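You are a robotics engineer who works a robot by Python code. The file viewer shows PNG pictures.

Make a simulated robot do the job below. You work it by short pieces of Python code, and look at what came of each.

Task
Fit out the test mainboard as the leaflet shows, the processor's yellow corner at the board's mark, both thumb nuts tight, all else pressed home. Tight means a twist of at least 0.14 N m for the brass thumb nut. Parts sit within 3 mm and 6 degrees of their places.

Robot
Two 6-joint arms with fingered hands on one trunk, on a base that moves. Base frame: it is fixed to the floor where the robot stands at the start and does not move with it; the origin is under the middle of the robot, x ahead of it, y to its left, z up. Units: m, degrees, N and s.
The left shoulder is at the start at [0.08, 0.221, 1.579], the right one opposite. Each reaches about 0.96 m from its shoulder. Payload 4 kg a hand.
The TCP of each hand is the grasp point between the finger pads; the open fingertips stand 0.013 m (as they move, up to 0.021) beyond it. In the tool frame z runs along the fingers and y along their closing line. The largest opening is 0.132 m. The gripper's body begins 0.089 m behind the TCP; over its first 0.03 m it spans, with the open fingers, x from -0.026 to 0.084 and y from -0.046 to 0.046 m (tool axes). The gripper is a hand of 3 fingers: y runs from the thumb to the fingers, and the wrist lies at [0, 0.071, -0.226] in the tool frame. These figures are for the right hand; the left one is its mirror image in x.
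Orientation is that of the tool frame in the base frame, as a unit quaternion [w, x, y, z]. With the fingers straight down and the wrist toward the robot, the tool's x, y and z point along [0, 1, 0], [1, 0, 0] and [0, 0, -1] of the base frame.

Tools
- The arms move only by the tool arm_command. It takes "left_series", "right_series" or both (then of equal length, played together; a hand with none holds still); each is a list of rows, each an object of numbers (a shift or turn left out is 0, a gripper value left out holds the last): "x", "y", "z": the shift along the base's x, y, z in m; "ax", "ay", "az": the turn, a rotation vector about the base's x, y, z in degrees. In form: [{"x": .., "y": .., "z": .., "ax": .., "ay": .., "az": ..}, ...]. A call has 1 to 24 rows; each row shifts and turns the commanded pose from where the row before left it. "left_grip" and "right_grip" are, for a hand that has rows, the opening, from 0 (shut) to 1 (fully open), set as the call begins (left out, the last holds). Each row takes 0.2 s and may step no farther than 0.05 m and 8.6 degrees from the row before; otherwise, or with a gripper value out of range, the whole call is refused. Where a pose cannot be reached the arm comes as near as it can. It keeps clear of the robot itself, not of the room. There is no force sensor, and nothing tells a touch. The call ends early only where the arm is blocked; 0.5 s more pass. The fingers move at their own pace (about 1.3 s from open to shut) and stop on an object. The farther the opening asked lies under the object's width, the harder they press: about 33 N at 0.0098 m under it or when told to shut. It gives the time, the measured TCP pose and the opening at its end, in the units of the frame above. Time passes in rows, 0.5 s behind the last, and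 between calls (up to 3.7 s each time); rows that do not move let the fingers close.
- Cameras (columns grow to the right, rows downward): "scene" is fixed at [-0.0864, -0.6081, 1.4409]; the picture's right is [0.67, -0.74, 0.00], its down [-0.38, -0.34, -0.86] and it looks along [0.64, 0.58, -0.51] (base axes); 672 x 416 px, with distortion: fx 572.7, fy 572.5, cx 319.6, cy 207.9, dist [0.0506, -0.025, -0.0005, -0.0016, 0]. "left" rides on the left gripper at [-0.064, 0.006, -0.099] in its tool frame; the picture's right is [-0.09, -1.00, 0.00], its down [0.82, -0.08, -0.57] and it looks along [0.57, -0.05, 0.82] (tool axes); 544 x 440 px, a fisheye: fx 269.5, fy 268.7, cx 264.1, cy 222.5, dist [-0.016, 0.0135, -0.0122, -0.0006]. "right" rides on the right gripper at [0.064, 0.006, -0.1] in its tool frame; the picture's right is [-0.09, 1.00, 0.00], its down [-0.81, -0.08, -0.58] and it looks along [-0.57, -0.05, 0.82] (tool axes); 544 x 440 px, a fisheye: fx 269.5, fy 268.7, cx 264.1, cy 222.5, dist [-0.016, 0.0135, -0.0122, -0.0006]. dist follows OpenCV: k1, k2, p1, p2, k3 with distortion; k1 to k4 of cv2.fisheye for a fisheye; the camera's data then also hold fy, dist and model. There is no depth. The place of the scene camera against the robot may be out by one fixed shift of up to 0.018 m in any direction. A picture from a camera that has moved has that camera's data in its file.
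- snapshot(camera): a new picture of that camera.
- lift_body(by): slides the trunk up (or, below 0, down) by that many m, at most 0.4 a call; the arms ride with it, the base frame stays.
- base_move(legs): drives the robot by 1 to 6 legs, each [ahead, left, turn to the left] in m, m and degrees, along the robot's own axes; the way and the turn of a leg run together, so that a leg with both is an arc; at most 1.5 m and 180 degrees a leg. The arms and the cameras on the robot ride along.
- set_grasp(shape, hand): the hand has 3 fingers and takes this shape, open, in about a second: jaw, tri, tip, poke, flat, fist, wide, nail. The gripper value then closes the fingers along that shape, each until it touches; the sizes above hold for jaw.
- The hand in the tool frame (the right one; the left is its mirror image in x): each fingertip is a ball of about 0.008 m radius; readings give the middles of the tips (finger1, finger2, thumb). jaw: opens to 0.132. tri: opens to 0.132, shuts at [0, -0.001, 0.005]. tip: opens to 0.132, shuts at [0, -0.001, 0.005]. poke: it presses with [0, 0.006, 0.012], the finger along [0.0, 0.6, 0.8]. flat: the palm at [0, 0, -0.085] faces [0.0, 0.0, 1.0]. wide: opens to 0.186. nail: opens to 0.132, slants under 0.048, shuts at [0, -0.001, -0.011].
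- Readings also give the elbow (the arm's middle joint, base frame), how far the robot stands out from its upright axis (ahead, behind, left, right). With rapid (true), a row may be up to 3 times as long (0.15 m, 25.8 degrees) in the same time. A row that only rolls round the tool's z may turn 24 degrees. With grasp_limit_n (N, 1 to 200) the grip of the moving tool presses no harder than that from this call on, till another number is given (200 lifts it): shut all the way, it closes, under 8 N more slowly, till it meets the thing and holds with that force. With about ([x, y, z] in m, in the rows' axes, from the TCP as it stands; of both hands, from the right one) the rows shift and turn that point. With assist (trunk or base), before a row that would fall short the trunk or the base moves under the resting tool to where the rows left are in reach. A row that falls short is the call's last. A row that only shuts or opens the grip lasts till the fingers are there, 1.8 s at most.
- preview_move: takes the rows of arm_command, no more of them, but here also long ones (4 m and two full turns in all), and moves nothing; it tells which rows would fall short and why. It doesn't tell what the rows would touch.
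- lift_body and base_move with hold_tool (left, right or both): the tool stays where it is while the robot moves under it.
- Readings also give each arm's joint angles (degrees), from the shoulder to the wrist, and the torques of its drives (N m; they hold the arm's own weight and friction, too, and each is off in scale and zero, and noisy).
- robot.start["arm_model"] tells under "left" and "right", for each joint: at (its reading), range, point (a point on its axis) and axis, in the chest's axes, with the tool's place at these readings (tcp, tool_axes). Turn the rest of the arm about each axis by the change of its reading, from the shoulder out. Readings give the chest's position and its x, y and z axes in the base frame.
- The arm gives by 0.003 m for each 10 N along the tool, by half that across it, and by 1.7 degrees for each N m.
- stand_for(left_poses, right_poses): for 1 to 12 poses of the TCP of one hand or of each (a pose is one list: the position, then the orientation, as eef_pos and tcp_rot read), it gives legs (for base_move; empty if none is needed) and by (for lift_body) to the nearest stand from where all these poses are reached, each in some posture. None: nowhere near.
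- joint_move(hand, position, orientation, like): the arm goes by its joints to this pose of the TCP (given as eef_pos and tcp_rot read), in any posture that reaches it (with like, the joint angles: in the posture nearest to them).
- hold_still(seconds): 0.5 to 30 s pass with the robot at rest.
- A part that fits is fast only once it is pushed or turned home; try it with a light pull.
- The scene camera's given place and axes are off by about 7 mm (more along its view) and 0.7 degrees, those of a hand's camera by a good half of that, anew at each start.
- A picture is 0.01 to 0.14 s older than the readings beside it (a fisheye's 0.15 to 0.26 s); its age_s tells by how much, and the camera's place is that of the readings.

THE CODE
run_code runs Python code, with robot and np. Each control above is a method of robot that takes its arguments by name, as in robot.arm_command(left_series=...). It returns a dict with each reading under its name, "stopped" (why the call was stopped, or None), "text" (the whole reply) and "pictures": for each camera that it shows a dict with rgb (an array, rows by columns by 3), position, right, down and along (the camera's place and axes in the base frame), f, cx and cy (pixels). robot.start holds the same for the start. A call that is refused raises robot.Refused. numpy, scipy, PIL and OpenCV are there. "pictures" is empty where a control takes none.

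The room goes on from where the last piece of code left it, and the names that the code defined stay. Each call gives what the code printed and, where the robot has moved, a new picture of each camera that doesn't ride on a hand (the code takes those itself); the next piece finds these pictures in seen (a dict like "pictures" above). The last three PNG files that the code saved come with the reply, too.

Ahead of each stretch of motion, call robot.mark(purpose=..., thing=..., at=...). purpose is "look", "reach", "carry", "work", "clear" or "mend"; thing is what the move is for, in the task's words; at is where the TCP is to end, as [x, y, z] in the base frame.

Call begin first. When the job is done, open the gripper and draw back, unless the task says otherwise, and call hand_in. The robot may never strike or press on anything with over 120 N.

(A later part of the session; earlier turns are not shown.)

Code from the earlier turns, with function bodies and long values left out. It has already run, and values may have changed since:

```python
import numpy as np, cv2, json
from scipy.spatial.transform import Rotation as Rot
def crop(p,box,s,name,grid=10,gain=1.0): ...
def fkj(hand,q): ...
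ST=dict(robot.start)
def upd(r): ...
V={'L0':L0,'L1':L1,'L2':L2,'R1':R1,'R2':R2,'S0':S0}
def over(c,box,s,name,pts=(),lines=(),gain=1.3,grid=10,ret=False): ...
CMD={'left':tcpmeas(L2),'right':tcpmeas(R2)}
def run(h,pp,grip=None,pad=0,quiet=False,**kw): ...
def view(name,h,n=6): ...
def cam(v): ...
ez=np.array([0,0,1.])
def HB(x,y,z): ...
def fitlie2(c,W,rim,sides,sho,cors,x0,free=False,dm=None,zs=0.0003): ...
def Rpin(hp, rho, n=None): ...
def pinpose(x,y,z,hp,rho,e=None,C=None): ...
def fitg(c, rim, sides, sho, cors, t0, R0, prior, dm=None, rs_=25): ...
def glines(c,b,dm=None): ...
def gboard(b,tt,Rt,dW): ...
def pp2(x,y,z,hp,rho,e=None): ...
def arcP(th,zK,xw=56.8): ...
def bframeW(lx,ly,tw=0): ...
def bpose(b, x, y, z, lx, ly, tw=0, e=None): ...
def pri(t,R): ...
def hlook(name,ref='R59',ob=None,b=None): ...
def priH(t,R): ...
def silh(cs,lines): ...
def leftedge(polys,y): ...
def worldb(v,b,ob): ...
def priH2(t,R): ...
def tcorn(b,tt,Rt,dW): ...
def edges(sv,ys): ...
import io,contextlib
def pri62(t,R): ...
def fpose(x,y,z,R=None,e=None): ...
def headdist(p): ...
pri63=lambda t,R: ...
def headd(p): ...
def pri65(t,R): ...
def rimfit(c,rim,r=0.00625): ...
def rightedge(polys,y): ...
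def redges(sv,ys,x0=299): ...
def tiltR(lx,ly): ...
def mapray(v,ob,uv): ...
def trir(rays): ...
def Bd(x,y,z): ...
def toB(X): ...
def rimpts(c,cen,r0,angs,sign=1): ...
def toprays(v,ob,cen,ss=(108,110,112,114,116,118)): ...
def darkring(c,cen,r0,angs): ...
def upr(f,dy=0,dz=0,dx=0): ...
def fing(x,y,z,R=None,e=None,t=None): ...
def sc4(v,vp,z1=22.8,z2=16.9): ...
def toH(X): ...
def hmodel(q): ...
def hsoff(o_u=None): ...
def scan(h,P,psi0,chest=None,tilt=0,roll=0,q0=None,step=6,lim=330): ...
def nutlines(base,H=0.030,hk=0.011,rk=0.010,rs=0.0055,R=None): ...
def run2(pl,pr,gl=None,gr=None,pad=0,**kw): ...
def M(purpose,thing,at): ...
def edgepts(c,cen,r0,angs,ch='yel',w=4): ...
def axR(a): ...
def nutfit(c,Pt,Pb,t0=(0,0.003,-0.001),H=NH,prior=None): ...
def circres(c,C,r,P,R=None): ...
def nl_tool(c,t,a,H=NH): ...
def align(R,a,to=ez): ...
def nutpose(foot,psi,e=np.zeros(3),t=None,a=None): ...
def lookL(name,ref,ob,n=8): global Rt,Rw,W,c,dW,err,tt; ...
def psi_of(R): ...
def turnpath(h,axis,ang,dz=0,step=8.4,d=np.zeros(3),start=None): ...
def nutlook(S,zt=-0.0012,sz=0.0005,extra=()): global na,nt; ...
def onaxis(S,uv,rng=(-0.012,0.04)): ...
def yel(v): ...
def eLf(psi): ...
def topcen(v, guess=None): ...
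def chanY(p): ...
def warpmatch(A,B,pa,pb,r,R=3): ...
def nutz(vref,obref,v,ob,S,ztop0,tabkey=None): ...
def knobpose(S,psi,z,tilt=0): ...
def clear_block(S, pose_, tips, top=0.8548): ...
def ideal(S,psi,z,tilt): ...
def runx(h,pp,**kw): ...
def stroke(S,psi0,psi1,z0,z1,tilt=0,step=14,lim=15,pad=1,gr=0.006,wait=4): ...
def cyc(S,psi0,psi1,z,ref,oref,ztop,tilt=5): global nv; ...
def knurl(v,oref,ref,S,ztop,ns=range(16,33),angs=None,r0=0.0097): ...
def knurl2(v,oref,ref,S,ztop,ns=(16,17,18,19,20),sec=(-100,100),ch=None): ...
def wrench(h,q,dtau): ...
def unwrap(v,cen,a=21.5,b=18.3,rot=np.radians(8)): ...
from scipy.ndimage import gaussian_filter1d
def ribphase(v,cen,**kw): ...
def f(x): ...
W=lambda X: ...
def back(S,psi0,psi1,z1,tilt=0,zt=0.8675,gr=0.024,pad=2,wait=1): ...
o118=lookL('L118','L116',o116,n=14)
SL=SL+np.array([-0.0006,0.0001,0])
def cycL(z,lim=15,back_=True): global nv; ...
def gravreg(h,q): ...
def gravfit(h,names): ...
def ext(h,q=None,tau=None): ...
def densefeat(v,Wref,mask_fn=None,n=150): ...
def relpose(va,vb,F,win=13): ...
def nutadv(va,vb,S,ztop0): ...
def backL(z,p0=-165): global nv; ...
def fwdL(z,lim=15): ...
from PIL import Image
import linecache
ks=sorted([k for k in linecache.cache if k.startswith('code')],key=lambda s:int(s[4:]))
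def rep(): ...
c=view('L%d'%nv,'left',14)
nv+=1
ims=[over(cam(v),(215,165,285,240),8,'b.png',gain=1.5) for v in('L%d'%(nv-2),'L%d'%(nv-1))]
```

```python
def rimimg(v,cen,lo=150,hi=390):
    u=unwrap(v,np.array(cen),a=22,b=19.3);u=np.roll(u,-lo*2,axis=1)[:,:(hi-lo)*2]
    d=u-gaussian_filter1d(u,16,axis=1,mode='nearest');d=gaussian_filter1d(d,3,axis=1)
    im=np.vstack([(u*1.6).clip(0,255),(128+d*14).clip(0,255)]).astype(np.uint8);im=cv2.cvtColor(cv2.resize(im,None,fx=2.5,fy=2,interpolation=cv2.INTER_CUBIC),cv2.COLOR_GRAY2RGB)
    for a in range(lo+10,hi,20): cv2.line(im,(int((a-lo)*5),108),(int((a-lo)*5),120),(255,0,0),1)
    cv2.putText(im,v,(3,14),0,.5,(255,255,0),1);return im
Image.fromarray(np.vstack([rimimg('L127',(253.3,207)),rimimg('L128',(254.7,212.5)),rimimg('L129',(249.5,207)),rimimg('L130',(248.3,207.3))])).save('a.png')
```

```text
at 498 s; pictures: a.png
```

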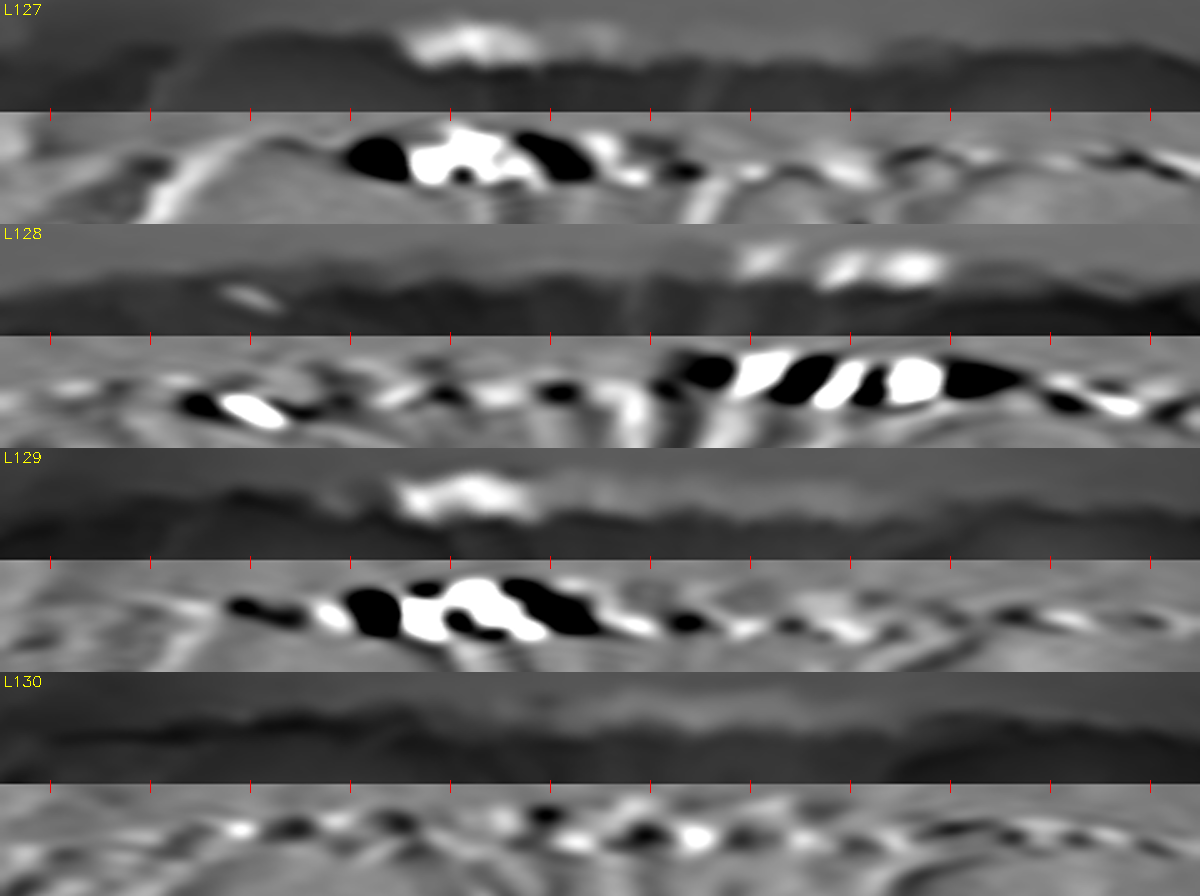

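```python
for i in range(92,131):
    v='L%d'%i
    if v not in V: continue
    st=V[v]['st'];ft=st['left_fingertips'];R_=Rot.from_quat(np.roll(st['left_tcp_rot'],-1)).as_matrix();cm=V[v]['cmd']
    w=ext('left',st['left_joint angles'],st['left_joint torques'])[0]
    print(v,'psi %4.0f'%psi_of(R_),'w %.4f'%st['left_width'],'y',[round(t[1]*1e3,1) for t in ft],'e',((np.array(st['left_eef_pos'])-cm[0])*1e3).round(1),'yaw %.2f'%np.degrees(Rot.from_matrix(R_@cm[1].T).as_rotvec())[2],w,st['left_joint torques'][-1])
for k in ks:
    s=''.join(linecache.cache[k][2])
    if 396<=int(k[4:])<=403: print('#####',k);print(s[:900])
```

```text
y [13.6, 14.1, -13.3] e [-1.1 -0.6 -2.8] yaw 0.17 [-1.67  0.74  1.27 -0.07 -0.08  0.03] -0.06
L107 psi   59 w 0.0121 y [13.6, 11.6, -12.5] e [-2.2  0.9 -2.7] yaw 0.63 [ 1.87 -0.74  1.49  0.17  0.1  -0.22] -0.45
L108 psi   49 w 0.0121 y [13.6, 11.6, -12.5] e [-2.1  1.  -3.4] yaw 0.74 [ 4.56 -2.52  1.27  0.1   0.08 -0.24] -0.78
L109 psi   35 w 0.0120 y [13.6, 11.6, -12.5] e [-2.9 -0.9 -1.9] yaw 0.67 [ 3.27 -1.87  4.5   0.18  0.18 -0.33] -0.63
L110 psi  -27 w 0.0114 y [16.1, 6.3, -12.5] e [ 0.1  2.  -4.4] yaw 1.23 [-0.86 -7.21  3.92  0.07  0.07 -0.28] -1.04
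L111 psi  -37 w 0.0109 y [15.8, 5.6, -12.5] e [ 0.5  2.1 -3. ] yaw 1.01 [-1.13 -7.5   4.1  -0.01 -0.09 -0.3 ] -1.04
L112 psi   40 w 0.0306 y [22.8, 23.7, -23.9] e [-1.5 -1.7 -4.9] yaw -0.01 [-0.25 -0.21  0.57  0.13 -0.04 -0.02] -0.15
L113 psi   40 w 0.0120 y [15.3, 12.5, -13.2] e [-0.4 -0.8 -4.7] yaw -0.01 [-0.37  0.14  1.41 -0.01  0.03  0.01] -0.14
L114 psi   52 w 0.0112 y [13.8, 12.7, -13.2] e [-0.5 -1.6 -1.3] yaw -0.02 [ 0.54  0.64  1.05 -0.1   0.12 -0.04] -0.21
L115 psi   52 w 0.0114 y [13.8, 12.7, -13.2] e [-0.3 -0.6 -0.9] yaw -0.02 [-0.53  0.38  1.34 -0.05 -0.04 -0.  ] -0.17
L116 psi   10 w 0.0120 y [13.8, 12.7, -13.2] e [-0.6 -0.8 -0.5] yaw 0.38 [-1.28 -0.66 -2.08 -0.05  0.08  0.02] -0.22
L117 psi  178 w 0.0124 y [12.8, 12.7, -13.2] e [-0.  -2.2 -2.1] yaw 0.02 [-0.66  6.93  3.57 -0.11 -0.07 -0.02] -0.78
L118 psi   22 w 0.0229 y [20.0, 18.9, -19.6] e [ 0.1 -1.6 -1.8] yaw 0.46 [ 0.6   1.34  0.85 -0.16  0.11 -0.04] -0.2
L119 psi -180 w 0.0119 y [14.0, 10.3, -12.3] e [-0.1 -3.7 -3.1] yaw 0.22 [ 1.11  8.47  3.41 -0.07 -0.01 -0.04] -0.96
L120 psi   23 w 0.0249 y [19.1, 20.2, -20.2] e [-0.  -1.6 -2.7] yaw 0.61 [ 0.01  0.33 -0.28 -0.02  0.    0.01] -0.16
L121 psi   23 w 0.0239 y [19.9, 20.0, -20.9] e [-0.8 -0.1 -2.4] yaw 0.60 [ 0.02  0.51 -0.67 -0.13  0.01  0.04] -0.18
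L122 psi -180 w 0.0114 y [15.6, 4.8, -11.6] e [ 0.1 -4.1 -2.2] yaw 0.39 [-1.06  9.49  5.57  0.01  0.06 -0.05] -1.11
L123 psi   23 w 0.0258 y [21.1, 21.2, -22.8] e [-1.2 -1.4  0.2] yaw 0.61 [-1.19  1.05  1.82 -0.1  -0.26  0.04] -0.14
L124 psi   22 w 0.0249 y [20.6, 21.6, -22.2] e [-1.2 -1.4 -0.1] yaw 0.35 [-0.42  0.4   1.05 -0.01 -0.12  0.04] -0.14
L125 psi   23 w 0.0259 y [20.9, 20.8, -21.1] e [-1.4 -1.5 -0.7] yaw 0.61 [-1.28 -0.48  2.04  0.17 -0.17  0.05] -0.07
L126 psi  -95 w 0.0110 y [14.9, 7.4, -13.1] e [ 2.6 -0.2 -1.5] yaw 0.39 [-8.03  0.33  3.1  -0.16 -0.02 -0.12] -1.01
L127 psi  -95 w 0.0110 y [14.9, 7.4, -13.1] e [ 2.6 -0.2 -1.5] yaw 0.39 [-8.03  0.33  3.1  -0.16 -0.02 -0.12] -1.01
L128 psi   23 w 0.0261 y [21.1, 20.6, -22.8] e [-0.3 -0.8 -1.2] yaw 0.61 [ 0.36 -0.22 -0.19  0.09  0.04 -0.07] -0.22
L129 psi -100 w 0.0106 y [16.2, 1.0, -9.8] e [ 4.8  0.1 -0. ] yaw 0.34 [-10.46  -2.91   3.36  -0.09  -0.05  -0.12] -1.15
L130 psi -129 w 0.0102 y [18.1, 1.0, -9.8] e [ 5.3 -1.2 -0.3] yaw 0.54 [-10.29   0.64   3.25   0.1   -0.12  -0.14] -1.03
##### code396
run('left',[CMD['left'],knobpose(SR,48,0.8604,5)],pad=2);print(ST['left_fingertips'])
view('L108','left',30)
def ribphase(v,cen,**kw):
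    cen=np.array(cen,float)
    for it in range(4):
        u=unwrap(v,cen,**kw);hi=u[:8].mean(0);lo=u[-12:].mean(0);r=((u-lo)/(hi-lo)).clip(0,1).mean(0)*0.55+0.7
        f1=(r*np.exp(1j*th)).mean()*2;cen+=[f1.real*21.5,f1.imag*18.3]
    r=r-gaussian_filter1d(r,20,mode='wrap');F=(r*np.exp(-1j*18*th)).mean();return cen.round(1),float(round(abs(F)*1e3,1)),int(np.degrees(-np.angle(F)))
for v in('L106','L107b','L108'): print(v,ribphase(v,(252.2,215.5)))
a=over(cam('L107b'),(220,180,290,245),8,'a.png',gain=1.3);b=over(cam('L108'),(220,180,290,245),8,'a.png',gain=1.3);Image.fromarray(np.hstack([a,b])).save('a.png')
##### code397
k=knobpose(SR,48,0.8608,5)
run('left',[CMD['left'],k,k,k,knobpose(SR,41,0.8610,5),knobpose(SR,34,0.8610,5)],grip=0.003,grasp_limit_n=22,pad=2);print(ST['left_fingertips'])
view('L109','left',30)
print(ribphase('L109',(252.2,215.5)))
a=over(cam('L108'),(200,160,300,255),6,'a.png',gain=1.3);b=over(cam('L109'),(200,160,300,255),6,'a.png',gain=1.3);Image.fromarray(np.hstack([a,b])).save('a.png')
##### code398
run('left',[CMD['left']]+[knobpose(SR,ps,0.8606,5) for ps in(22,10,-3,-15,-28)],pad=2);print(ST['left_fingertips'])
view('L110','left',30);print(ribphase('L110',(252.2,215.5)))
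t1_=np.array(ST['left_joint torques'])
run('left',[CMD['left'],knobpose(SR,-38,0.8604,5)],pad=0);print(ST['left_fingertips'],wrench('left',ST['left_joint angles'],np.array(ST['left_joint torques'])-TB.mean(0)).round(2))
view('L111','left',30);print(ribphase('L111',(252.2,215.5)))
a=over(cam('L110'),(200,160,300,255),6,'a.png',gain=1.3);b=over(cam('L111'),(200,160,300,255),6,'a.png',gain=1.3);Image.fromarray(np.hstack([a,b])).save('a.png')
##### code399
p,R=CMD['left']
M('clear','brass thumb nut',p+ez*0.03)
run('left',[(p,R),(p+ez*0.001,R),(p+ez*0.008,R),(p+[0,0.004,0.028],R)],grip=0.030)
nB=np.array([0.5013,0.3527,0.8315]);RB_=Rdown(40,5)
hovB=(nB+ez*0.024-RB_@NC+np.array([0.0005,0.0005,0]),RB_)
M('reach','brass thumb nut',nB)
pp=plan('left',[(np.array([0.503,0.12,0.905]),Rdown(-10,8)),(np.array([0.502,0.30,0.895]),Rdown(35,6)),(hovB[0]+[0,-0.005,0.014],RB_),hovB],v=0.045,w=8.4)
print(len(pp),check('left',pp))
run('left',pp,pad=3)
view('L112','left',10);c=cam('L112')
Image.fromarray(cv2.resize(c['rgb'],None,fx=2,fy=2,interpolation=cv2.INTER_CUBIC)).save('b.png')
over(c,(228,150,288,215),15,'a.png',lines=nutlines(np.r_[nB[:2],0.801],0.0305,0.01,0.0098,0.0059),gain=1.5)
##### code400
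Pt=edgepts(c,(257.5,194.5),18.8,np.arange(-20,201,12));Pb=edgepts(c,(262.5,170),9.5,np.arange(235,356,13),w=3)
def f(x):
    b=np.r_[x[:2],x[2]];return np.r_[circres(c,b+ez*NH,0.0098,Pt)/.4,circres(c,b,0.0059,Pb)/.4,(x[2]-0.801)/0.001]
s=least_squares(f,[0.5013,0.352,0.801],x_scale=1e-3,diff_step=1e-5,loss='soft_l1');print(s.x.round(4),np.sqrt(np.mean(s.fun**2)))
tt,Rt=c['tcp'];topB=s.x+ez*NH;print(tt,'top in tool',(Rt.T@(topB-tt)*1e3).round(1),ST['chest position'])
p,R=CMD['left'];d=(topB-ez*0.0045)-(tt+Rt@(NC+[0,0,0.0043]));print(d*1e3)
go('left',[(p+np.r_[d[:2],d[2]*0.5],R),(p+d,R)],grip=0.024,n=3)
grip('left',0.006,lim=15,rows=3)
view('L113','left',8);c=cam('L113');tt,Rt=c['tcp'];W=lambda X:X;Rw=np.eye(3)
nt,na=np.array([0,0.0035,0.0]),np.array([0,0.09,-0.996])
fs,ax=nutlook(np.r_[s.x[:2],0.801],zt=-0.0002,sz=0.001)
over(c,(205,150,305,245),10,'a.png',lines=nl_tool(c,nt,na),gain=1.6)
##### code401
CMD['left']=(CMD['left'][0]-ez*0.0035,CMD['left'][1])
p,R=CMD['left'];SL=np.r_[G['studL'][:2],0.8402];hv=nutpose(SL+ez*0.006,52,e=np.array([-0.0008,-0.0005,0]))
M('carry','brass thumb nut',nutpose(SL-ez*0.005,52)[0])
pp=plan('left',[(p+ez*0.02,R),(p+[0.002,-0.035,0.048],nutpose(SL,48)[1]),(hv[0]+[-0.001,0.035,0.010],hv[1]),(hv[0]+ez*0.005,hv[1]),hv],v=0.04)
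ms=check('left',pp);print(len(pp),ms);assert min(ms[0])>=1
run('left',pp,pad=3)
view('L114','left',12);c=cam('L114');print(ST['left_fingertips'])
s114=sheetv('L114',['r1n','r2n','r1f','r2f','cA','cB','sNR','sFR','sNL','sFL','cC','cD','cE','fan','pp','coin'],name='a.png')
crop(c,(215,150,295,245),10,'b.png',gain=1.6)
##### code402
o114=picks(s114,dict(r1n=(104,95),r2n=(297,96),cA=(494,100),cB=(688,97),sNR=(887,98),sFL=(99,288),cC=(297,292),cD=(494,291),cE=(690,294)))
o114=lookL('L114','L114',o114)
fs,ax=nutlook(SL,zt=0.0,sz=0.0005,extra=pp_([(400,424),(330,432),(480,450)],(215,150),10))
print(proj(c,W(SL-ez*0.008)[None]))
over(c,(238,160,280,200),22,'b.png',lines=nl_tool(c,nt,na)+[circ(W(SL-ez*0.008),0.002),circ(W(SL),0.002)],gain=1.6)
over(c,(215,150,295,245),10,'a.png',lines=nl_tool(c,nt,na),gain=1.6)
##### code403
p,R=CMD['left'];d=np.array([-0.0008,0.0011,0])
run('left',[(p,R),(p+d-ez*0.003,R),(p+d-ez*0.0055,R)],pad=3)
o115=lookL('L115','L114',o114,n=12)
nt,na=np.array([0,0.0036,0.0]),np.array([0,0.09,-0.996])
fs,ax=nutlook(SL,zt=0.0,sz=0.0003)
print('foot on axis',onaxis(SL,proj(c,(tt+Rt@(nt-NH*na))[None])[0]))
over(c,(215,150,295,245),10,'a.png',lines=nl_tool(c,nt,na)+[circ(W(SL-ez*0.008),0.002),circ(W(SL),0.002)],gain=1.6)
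at 498 s; pictures: none, as the robot has not moved
```

```python
backL(0.858,-130)
stroke(SL,22,-6,0.858,0.858,tilt=5,pad=2,step=9.4,lim=20,gr=0.004);rep()
c=view('L%d'%nv,'left',14);nv+=1
ims=[over(cam(v),(205,160,300,250),6,'b.png',gain=1.5) for v in('L%d'%(nv-2),'L%d'%(nv-1))];Image.fromarray(np.hstack(ims)).save('b.png')
```

```text
left t500.9 at [0.5095 0.1224 0.8595] err mm [-0.8  0.4 -1.3] deg [-0.01 -0.37  0.36] w 0.0264 q [-12.6, -0.5, 0.0, 77.1, 20.0, -105.1, 35.4] tau [1.39, 9.13, 0.2, 5.74, 0.05, -0.3, -0.24] stopped None
  L131 [(-1.76, [0.12, 0.03], 0.996), (-1.68, [-0.3, -0.07], 0.99)] [(-1.94, [-1.38, -0.25]), (-1.5, [-1.12, -0.22])] err [-1.3  0.   1. ] knob [-0.1  3.   0.9] tips z [0.8588, 0.8591, 0.8555]
left t504.2 at [0.5108 0.1235 0.8602] err mm [ 1.4 -0.  -1.3] deg [-0.36 -0.26  0.87] w 0.0108 q [-15.8, 0.9, 0.0, 75.4, 6.7, -110.4, 11.0] tau [-0.15, 11.6, 0.53, 8.52, 0.23, -0.63, -0.41] stopped None
   tips [[-0.012, 0.0143, 0.005], [0.0121, 0.0114, 0.0055], [0.0003, -0.0128, 0.003]] asym 2.9 [-0.44 -2.18  8.57  0.23 -0.15 -0.19]
at 504 s; pictures: scene, b.png
```

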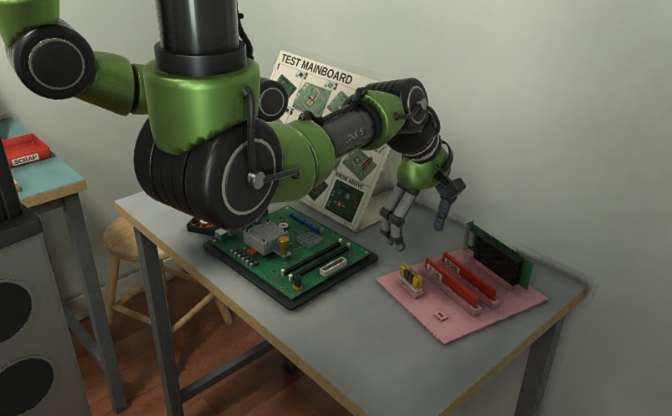

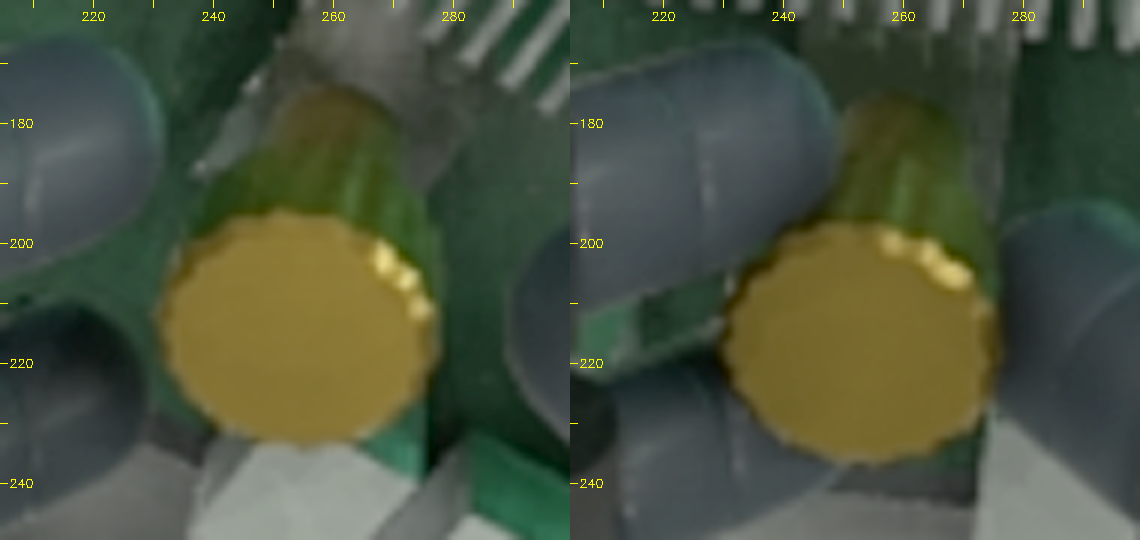

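```python
def kb(psi,z,b):
    p,R=knobpose(SL,psi,z,5);return (p-R[:,0]*b,R)
run('left',[CMD['left'],kb(-11,0.858,0.0005),kb(-16,0.858,0.001),kb(-20,0.858,0.001)],pad=2);rep()
c=view('L%d'%nv,'left',20);nv+=1
for v in ('L131','L132','L133'): print(v,ribphase(v,(252.5,216)))
ims=[over(cam(v),(205,160,300,250),6,'b.png',gain=1.5) for v in('L%d'%(nv-2),'L%d'%(nv-1))];Image.fromarray(np.hstack(ims)).save('b.png')
Image.fromarray(np.vstack([rimimg('L131',(254.3,214.5)),rimimg('L132',(253,216.7)),rimimg('L133',(253,216.7))])).save('a.png')
```

```text
left t505.2 at [0.5081 0.1235 0.8592] err mm [-0.9  0.1 -2.7] deg [-0.47 -0.01  0.83] w 0.0108 q [-17.7, 1.2, 0.0, 75.1, -0.6, -111.2, -1.5] tau [-0.99, 11.55, 0.2, 8.11, 0.77, -0.74, -0.73] stopped None
   tips [[-0.012, 0.0143, 0.005], [0.0121, 0.0114, 0.0055], [0.0003, -0.0128, 0.003]] asym 2.9 [-1.5  -4.79  8.14  0.17 -0.08 -0.23]
L131 (array([254.7, 215.1]), 5.7, -16)
L132 (array([253.9, 217.1]), 4.2, -168)
L133 (array([253.7, 217.3]), 7.8, 177)
at 505 s; pictures: scene, b.png, a.png
```

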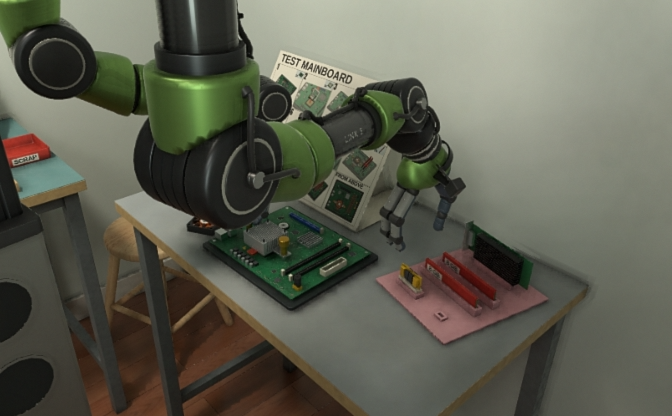

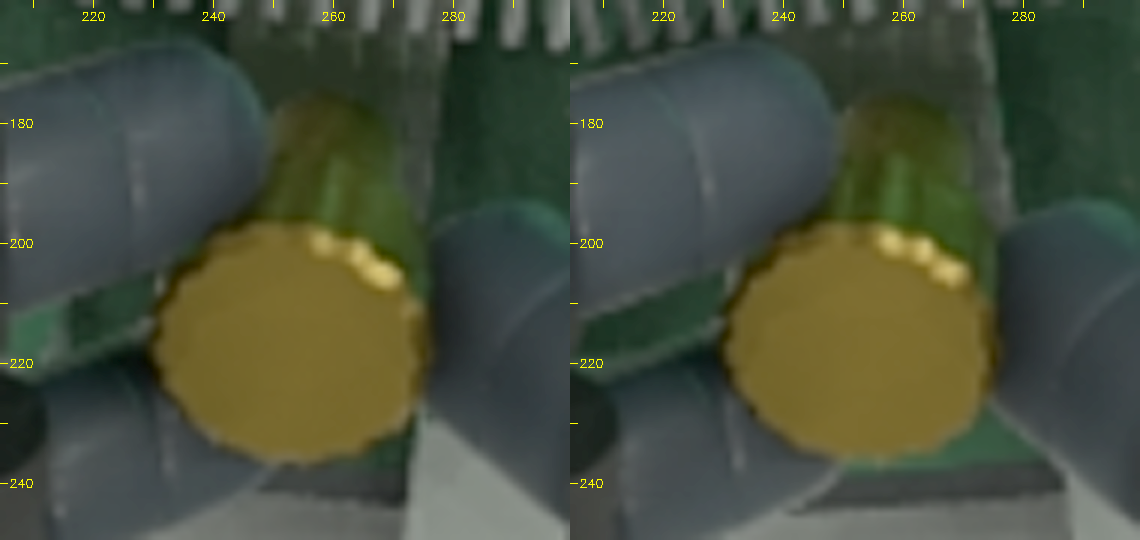

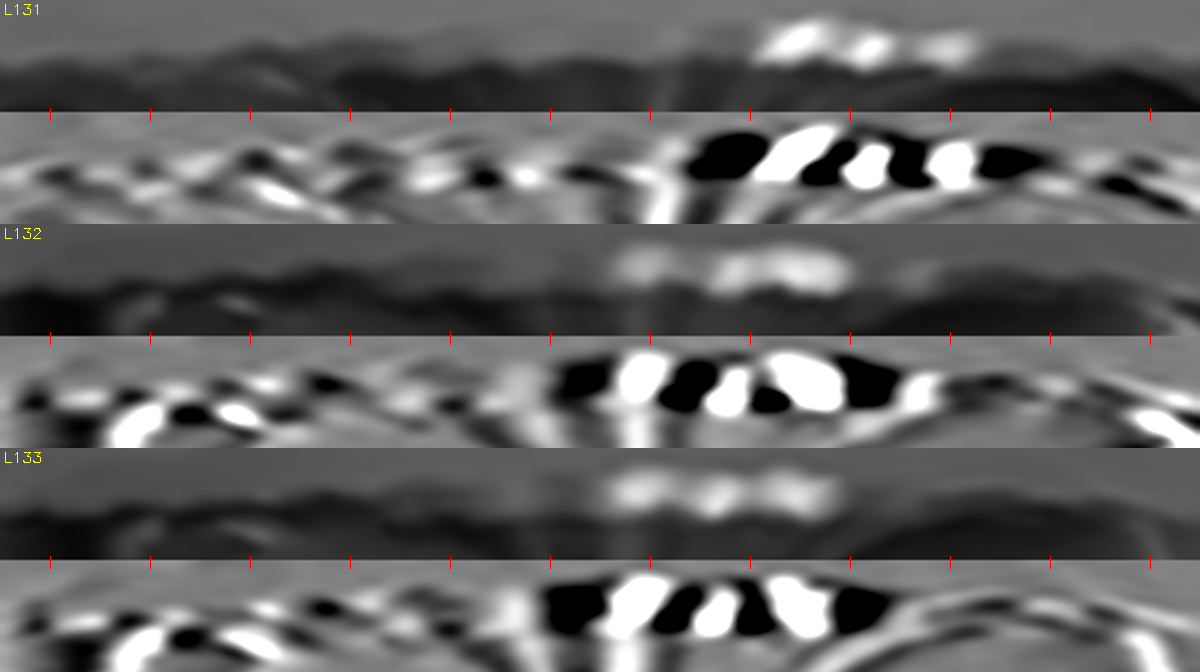

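```python
back(SL,-20,22,0.8582,tilt=5,zt=0.8645,gr=0.024,pad=0,wait=1)
k0=kb(22,0.8582,0.0)
run('left',[CMD['left']]+[k0]*4+[kb(12,0.8582,0.0003),kb(2,0.858,0.0006),kb(-8,0.858,0.001),kb(-18,0.858,0.001)],grip=0.004,grasp_limit_n=20,pad=2);rep()
c=view('L%d'%nv,'left',20);nv+=1
print(ribphase('L%d'%(nv-1),(252.5,216)))
crop(c,(195,140,315,260),7,'a.png',gain=1.6)
```

```text
left t507.3 at [0.5093 0.1209 0.8596] err mm [-1.  -1.1 -1.4] deg [-0.1  -0.31  0.36] w 0.0237 q [-12.8, -0.5, 0.0, 77.1, 20.0, -104.9, 35.5] tau [0.78, 9.33, 0.89, 5.49, 0.04, -0.21, -0.2] stopped None
left t510.0 at [0.5079 0.123  0.8589] err mm [-1.1 -0.2 -2.9] deg [-0.47  0.08  1.05] w 0.0117 q [-17.4, 1.2, 0.0, 75.0, 0.7, -111.0, 0.5] tau [0.11, 13.16, 0.4, 7.38, 0.08, -0.1, -0.41] stopped None
   tips [[-0.0125, 0.0128, 0.005], [0.0119, 0.0129, 0.0046], [0.0001, -0.0115, 0.0037]] asym -0.1 [ 2.66 -2.77  4.2   0.24  0.17 -0.19]
(array([252.3, 219.5]), 8.6, 0)
at 510 s; pictures: scene, a.png
```

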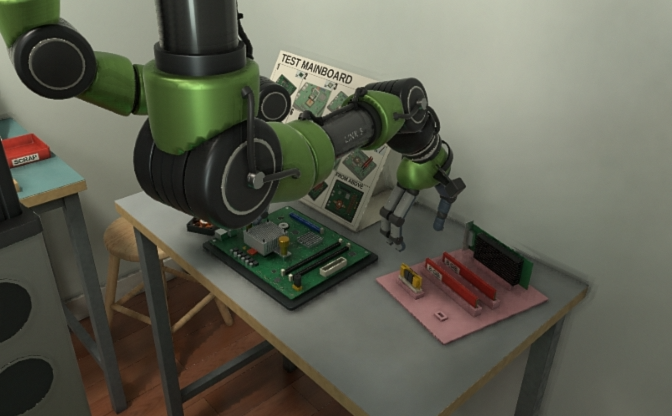

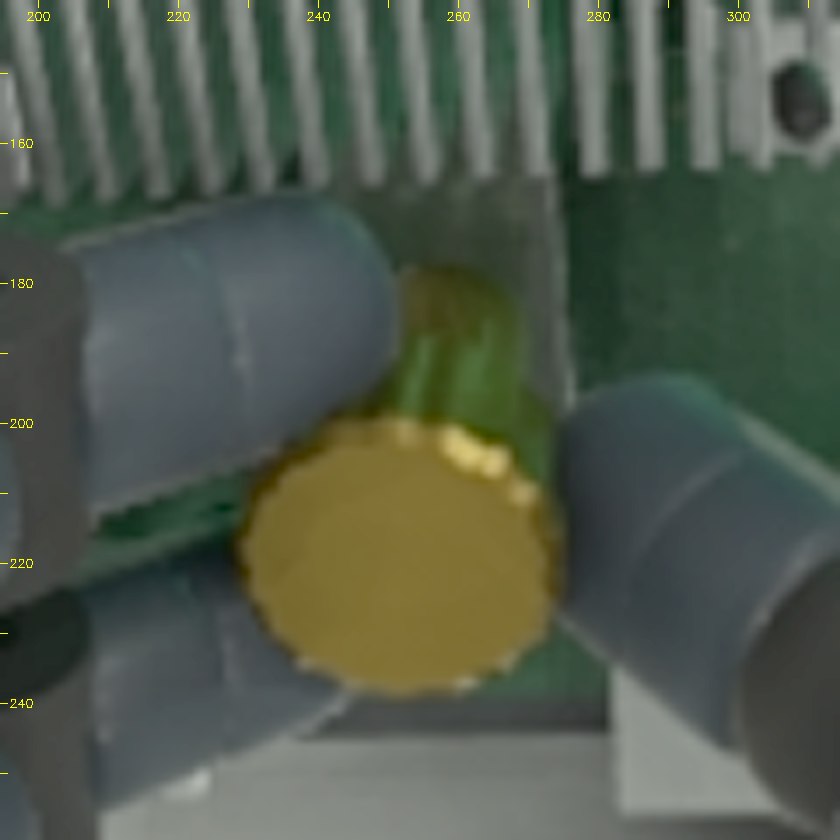

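```python
def samp(h,n):
    T=[]
    for i in range(n):
        upd(robot.hold_still(seconds=0.5));T.append(ST[h+'_joint torques'])
    return np.array(T)
t0_=np.array(ST['left_joint torques'])
TA=np.vstack([t0_,samp('left',3)]);print(TA);print(ST['left_fingertips'],ST['left_tcp_rot'],ST['left_joint angles'],ST['time'])
print(ext('left',None,TA.mean(0)))
c=view('L%d'%nv,'left',20);nv+=1
print(ribphase('L%d'%(nv-1),(252.5,216)))
```

```text
[[ 1.100e-01  1.316e+01  4.000e-01  7.380e+00  8.000e-02 -1.000e-01 -4.100e-01]
 [ 5.200e-01  1.291e+01  6.400e-01  7.560e+00  1.400e-01  1.000e-02 -3.800e-01]
 [ 4.500e-01  1.250e+01  2.100e-01  7.730e+00  1.000e-01  4.000e-02 -4.500e-01]
 [ 5.900e-01  1.285e+01  6.700e-01  7.570e+00  1.300e-01  0.000e+00 -4.200e-01]]
[[-0.0125, 0.0128, 0.005], [0.0119, 0.0129, 0.0046], [0.0001, -0.0115, 0.0037]] [0.037, 0.803, 0.594, 0.024] [-17.5, 1.3, 0.0, 74.9, 0.6, -111.0, 0.5] 511.5
(array([ 2.61, -2.36,  4.03,  0.11,  0.11, -0.15]), array([-0.77,  3.87,  1.78,  0.22,  0.36, -0.23]))
(array([252.3, 219.5]), 7.9, 4)
at 512 s; pictures: scene
```

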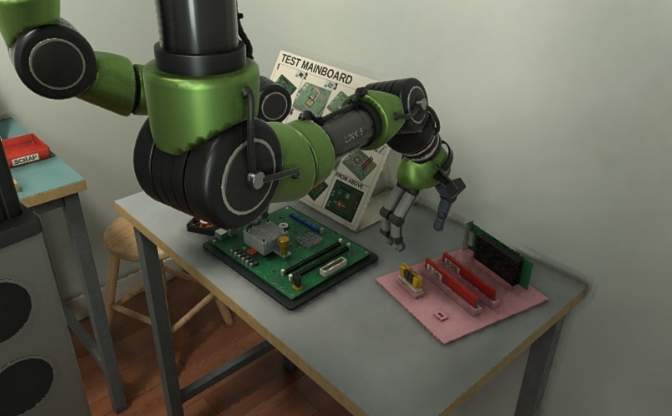

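```python
def shortturn(p0=-18,z=0.8582):
    global c,nv
    back(SL,p0,22,z,tilt=5,zt=0.8645,gr=0.024,pad=0,wait=1);tb=np.array(ST['left_joint torques'])
    k0=kb(22,z,0.0)
    run('left',[CMD['left']]+[k0]*4+[kb(12,z,0.0002),kb(2,z-0.0002,0.0004),kb(-8,z-0.0002,0.0006),kb(-18,z-0.0002,0.0006)],grip=0.004,grasp_limit_n=20,pad=1);rep()
    c=view('L%d'%nv,'left',20);nv+=1
    print(ribphase('L%d'%(nv-1),(252.5,217)))
shortturn()
crop(c,(195,140,315,260),7,'a.png',gain=1.6)
```

```text
left t513.0 at [0.5104 0.1217 0.8595] err mm [ 0.1 -0.3 -1.5] deg [ 0.05 -0.28  0.62] w 0.0247 q [-12.7, -0.3, 0.0, 76.8, 20.0, -105.0, 35.6] tau [1.68, 9.31, 0.32, 5.42, 0.08, -0.22, -0.2] stopped None
left t515.9 at [0.5094 0.1228 0.8584] err mm [ 0.3 -0.8 -3.4] deg [-0.56  0.01  0.96] w 0.0123 q [-17.3, 1.3, 0.0, 74.9, 0.6, -110.8, 0.2] tau [-0.23, 10.34, 0.44, 6.54, 0.22, -0.33, -0.43] stopped None
   tips [[-0.0113, 0.0135, 0.005], [0.0124, 0.0113, 0.0039], [-0.0001, -0.0134, 0.0031]] asym 2.2 [-0.02 -2.83  2.13  0.23 -0.03 -0.16]
(array([254.2, 218.3]), 8.9, 128)
at 516 s; pictures: scene, a.png
```

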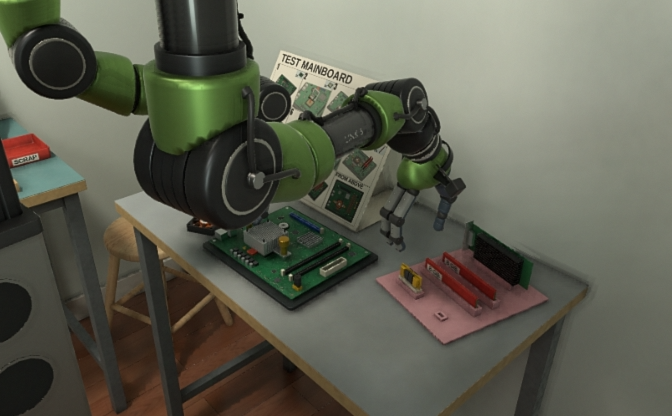

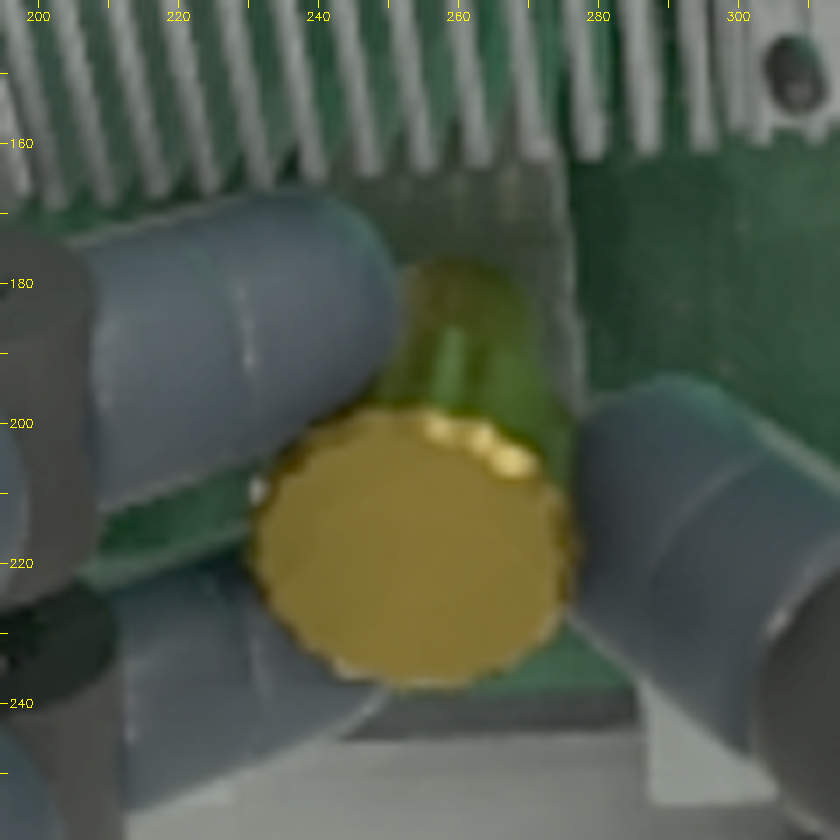

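```python
for v in ['L%d'%i for i in range(100,112)]+['L107b']+['L%d'%i for i in range(131,137)]:
    if v not in V: continue
    st=V[v]['st'];ft=st['left_fingertips'];R_=Rot.from_quat(np.roll(st['left_tcp_rot'],-1)).as_matrix();cm=V[v]['cmd']
    w=ext('left',st['left_joint angles'],st['left_joint torques'])[0]
    print(v,'t',st['time'],'psi %4.0f'%psi_of(R_),'w %.4f'%st['left_width'],'y',[round(t[1]*1e3,1) for t in ft],'yaw %.2f'%np.degrees(Rot.from_matrix(R_@cm[1].T).as_rotvec())[2],w,st['left_joint torques'][-3:],ribphase(v,(252.5,216)))
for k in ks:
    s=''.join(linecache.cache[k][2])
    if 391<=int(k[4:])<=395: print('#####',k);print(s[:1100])
J=fkj('left',np.array(ST['left_joint angles']))[2];print(J.round(3))
```

```text
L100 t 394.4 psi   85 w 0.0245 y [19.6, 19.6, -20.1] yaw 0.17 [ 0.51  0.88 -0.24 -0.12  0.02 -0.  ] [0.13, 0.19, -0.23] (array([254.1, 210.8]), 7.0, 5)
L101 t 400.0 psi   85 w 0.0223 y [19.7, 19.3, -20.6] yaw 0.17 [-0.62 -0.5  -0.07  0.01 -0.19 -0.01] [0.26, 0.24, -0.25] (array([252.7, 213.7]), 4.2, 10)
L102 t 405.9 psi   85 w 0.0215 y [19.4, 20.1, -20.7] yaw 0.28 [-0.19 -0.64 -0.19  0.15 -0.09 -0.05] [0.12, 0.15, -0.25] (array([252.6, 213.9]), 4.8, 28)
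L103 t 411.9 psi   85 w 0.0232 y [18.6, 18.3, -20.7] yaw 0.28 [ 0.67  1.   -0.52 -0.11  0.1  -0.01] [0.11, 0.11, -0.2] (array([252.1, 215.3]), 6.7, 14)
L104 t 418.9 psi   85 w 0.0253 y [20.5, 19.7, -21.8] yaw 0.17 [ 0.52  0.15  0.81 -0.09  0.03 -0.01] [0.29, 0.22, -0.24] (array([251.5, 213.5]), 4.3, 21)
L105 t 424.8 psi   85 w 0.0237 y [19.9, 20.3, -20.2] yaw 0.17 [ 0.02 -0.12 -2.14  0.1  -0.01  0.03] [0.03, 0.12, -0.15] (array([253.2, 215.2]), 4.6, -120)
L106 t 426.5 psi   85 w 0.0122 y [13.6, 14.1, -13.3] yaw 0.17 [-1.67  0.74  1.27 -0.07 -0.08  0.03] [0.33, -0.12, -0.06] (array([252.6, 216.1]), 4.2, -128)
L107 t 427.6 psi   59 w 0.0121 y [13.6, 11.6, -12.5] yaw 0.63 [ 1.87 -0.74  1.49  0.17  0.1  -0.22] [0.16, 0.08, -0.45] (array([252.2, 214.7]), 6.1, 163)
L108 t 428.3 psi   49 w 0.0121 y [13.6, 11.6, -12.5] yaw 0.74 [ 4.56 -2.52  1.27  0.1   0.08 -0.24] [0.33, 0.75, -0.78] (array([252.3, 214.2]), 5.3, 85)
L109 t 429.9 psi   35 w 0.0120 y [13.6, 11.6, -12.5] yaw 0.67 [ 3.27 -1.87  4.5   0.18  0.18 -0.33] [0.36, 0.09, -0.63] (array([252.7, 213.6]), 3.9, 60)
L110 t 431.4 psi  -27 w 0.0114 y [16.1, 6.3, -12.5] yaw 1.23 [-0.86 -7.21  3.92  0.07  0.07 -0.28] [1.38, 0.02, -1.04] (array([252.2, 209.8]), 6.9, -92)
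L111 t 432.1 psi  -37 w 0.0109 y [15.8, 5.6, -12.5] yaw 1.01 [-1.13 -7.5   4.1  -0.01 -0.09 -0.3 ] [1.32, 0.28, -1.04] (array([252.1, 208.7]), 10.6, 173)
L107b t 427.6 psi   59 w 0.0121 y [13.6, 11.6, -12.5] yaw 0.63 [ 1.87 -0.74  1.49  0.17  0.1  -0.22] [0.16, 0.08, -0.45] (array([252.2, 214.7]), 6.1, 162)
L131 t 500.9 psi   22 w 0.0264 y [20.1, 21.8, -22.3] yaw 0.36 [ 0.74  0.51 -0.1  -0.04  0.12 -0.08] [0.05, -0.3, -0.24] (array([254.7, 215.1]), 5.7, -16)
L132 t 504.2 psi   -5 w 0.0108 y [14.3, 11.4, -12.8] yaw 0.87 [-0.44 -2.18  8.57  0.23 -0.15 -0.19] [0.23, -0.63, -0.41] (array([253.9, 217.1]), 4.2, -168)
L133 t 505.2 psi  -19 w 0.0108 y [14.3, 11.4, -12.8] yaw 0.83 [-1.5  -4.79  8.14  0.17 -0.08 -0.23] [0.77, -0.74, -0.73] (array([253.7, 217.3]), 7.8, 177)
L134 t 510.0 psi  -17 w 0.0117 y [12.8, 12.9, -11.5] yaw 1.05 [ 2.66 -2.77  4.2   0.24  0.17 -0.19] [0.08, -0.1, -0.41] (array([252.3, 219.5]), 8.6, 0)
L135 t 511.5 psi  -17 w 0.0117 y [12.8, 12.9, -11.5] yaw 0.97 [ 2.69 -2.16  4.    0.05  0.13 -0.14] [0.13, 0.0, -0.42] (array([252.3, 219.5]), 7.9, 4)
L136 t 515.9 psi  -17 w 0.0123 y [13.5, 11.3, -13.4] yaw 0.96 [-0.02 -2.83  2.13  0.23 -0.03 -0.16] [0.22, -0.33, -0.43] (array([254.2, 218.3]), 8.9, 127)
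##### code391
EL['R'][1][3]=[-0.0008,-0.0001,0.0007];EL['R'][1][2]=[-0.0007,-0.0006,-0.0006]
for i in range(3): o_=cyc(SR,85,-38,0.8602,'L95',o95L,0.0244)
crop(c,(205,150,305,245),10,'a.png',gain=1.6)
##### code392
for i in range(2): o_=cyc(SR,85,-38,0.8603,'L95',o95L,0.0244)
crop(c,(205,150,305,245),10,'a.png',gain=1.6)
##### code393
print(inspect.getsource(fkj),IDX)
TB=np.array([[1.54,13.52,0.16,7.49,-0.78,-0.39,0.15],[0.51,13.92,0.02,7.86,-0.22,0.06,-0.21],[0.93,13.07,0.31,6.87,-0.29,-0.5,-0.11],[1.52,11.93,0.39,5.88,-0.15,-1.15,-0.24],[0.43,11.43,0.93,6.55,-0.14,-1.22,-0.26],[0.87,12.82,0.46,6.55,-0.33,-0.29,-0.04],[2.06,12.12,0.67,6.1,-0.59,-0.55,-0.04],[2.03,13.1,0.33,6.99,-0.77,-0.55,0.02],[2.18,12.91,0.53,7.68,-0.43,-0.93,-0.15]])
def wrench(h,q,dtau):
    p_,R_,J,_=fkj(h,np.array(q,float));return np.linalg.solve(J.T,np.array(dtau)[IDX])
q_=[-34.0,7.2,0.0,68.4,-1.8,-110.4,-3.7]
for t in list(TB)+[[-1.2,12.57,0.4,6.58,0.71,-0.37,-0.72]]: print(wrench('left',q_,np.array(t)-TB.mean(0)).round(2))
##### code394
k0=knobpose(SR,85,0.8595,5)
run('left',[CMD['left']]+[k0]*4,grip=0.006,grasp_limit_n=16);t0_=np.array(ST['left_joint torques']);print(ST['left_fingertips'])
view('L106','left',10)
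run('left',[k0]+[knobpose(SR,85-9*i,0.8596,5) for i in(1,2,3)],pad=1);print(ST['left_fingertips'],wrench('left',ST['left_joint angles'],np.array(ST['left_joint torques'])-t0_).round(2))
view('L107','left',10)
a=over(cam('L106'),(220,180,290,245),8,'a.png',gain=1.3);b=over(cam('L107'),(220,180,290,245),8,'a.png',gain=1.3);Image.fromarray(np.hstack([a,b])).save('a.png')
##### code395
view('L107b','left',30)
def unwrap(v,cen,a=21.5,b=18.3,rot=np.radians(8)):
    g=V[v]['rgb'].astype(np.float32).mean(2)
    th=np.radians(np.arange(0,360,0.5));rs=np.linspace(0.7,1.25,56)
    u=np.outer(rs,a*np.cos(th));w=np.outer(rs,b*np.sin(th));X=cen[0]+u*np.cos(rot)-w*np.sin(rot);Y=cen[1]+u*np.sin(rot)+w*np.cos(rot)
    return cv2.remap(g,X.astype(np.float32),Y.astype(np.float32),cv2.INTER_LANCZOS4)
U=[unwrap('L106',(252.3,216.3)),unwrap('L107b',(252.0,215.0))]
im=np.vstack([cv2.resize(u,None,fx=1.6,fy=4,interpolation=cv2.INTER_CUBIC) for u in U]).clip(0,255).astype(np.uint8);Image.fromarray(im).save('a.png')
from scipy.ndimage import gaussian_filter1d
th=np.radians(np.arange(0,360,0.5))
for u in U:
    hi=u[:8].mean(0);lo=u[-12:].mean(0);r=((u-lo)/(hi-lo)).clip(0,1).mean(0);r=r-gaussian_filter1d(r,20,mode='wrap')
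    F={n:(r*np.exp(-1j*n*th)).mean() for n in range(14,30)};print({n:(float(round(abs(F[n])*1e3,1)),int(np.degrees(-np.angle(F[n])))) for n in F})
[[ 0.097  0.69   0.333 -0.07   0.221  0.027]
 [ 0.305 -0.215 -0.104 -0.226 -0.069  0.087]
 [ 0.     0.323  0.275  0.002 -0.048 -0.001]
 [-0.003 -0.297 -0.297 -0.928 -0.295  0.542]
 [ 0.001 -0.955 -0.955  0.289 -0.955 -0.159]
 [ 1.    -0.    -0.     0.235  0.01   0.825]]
at 516 s; pictures: none, as the robot has not moved
```

```python
p,R=CMD['left'];tg=np.array(ST['left_joint torques'])
run('left',[(p,R),(p+ez*0.002,R),(p+ez*0.0065,R)],grip=0.022,pad=3)
print(np.array(ST['left_joint torques'])-tg,wrench('left',ST['left_joint angles'],tg-np.array(ST['left_joint torques'])).round(2),ext('left')[0])
c=view('L%d'%nv,'left',20);nv+=1
def relyaw(va,vb):
    F=densefeat(va,None);Wb,info=relpose(va,vb,F);X0=np.array([0.51,0.12,0.85]);Rr=(Wb(X0+np.eye(3))-Wb(X0)).T
    Ra,Rb=cam(va)['tcp'][1],cam(vb)['tcp'][1]
    return info,np.degrees(Rot.from_matrix(Rr.T@Rb@Ra.T).as_rotvec()).round(2),np.degrees(Rot.from_matrix(Rb@Ra.T).as_rotvec()).round(2)
for v in('L134','L135','L136'): print(v,relyaw(v,'L137'))
Image.fromarray(cv2.resize(c['rgb'],None,fx=2,fy=2,interpolation=cv2.INTER_CUBIC)).save('b.png')
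```

```text
left t517.6 at [0.5099 0.1222 0.8662] err mm [ 0.8 -1.4 -2.1] deg [-0.49 -0.09  0.71] w 0.0201 q [-17.4, 0.9, 0.0, 76.7, 0.5, -112.2, 0.1] tau [1.33, 9.48, 0.45, 6.0, -0.14, -0.37, -0.19] stopped None
[ 1.56 -0.86  0.01 -0.54 -0.36 -0.04  0.24] [-0.57 -4.15  1.29  0.57 -0.12 -0.23] [ 0.45  0.18  0.57 -0.02  0.06 -0.01]
L134 ((5, 180, 5.97), array([-0.62,  1.43, -2.15]), array([-0.09, -0.14, -0.37]))
L135 ((64, 192, 0.61), array([-0.16, -0.07, -0.28]), array([-0.2 , -0.13, -0.29]))
L136 ((67, 193, 0.71), array([ 0.17,  0.02, -0.19]), array([ 0.03, -0.09, -0.31]))
at 518 s; pictures: scene, b.png
```

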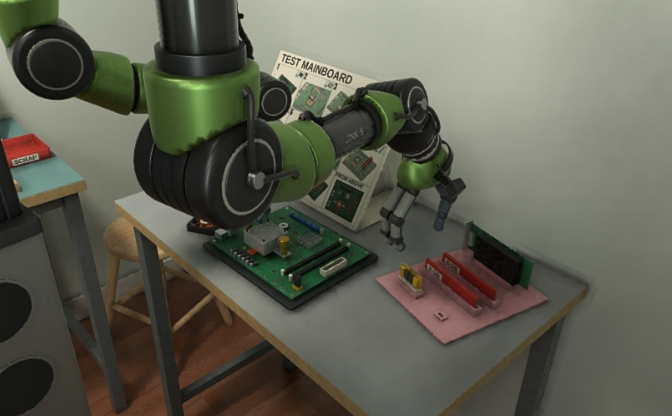

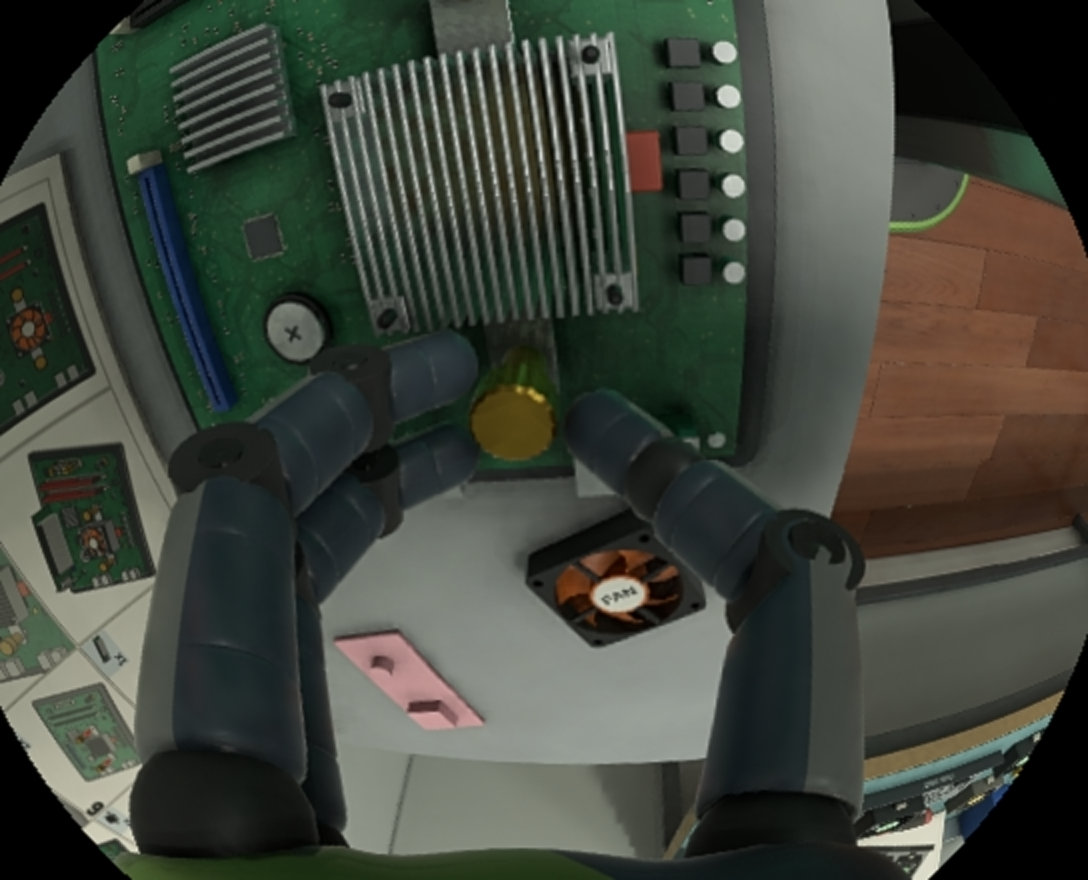

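```python
z=0.8582
run('left',[CMD['left'],knobpose(SL,2,0.8645,5),knobpose(SL,22,0.8645,5),knobpose(SL,22,z,5)],pad=2)
with contextlib.redirect_stdout(io.StringIO()): o=lookL('L%d'%nv,'L118',o118,n=14)
print('  L%d'%nv,nutz('L118',o118,'L%d'%nv,o,SL,0.0248)[:2],nutadv('L118','L%d'%nv,SL,0.0248)[1:],ribphase('L%d'%nv,(253.5,215)));nv+=1
k0=kb(22,z,0.0)
run('left',[CMD['left']]+[k0]*4+[kb(12,z,0.0002),kb(2,z-0.0002,0.0005),kb(-8,z-0.0002,0.0008),kb(-18,z-0.0002,0.0008)],grip=0.003,grasp_limit_n=30,pad=1);rep()
c=view('L%d'%nv,'left',20);nv+=1
print(ribphase('L%d'%(nv-1),(252.5,217)))
crop(c,(195,140,315,260),7,'a.png',gain=1.6)
```

```text
left t518.9 at [0.5093 0.1221 0.8586] err mm [-1.   0.1 -2.4] deg [-0.18 -0.41  0.61] w 0.0205 q [-12.6, -0.3, 0.0, 76.8, 20.0, -104.9, 35.4] tau [1.02, 8.3, 0.13, 5.87, 0.06, -0.29, -0.2] stopped None
  L138 [(-1.6, [-0.25, -0.05], 0.995), (-1.62, [-0.19, -0.04], 0.993)] [(-0.78, [6.18, 1.73]), (-1.12, [3.2, 0.91])] (array([257.6, 219.2]), 2.7, 126)
left t522.2 at [0.5093 0.1231 0.858 ] err mm [ 0.2 -0.3 -3.8] deg [-0.44 -0.17  1.22] w 0.0123 q [-17.3, 1.2, 0.0, 74.9, 0.7, -110.7, 0.5] tau [0.49, 12.76, 0.58, 9.0, 0.15, -0.75, -0.47] stopped None
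   tips [[-0.0125, 0.0119, 0.005], [0.012, 0.0108, 0.004], [-0.0002, -0.0132, 0.0021]] asym 1.1 [ 8.00e-02 -1.44e+00  1.08e+01  1.00e-02 -2.00e-02 -1.80e-01]
(array([254.4, 220.3]), 5.5, -61)
at 522 s; pictures: scene, a.png
```

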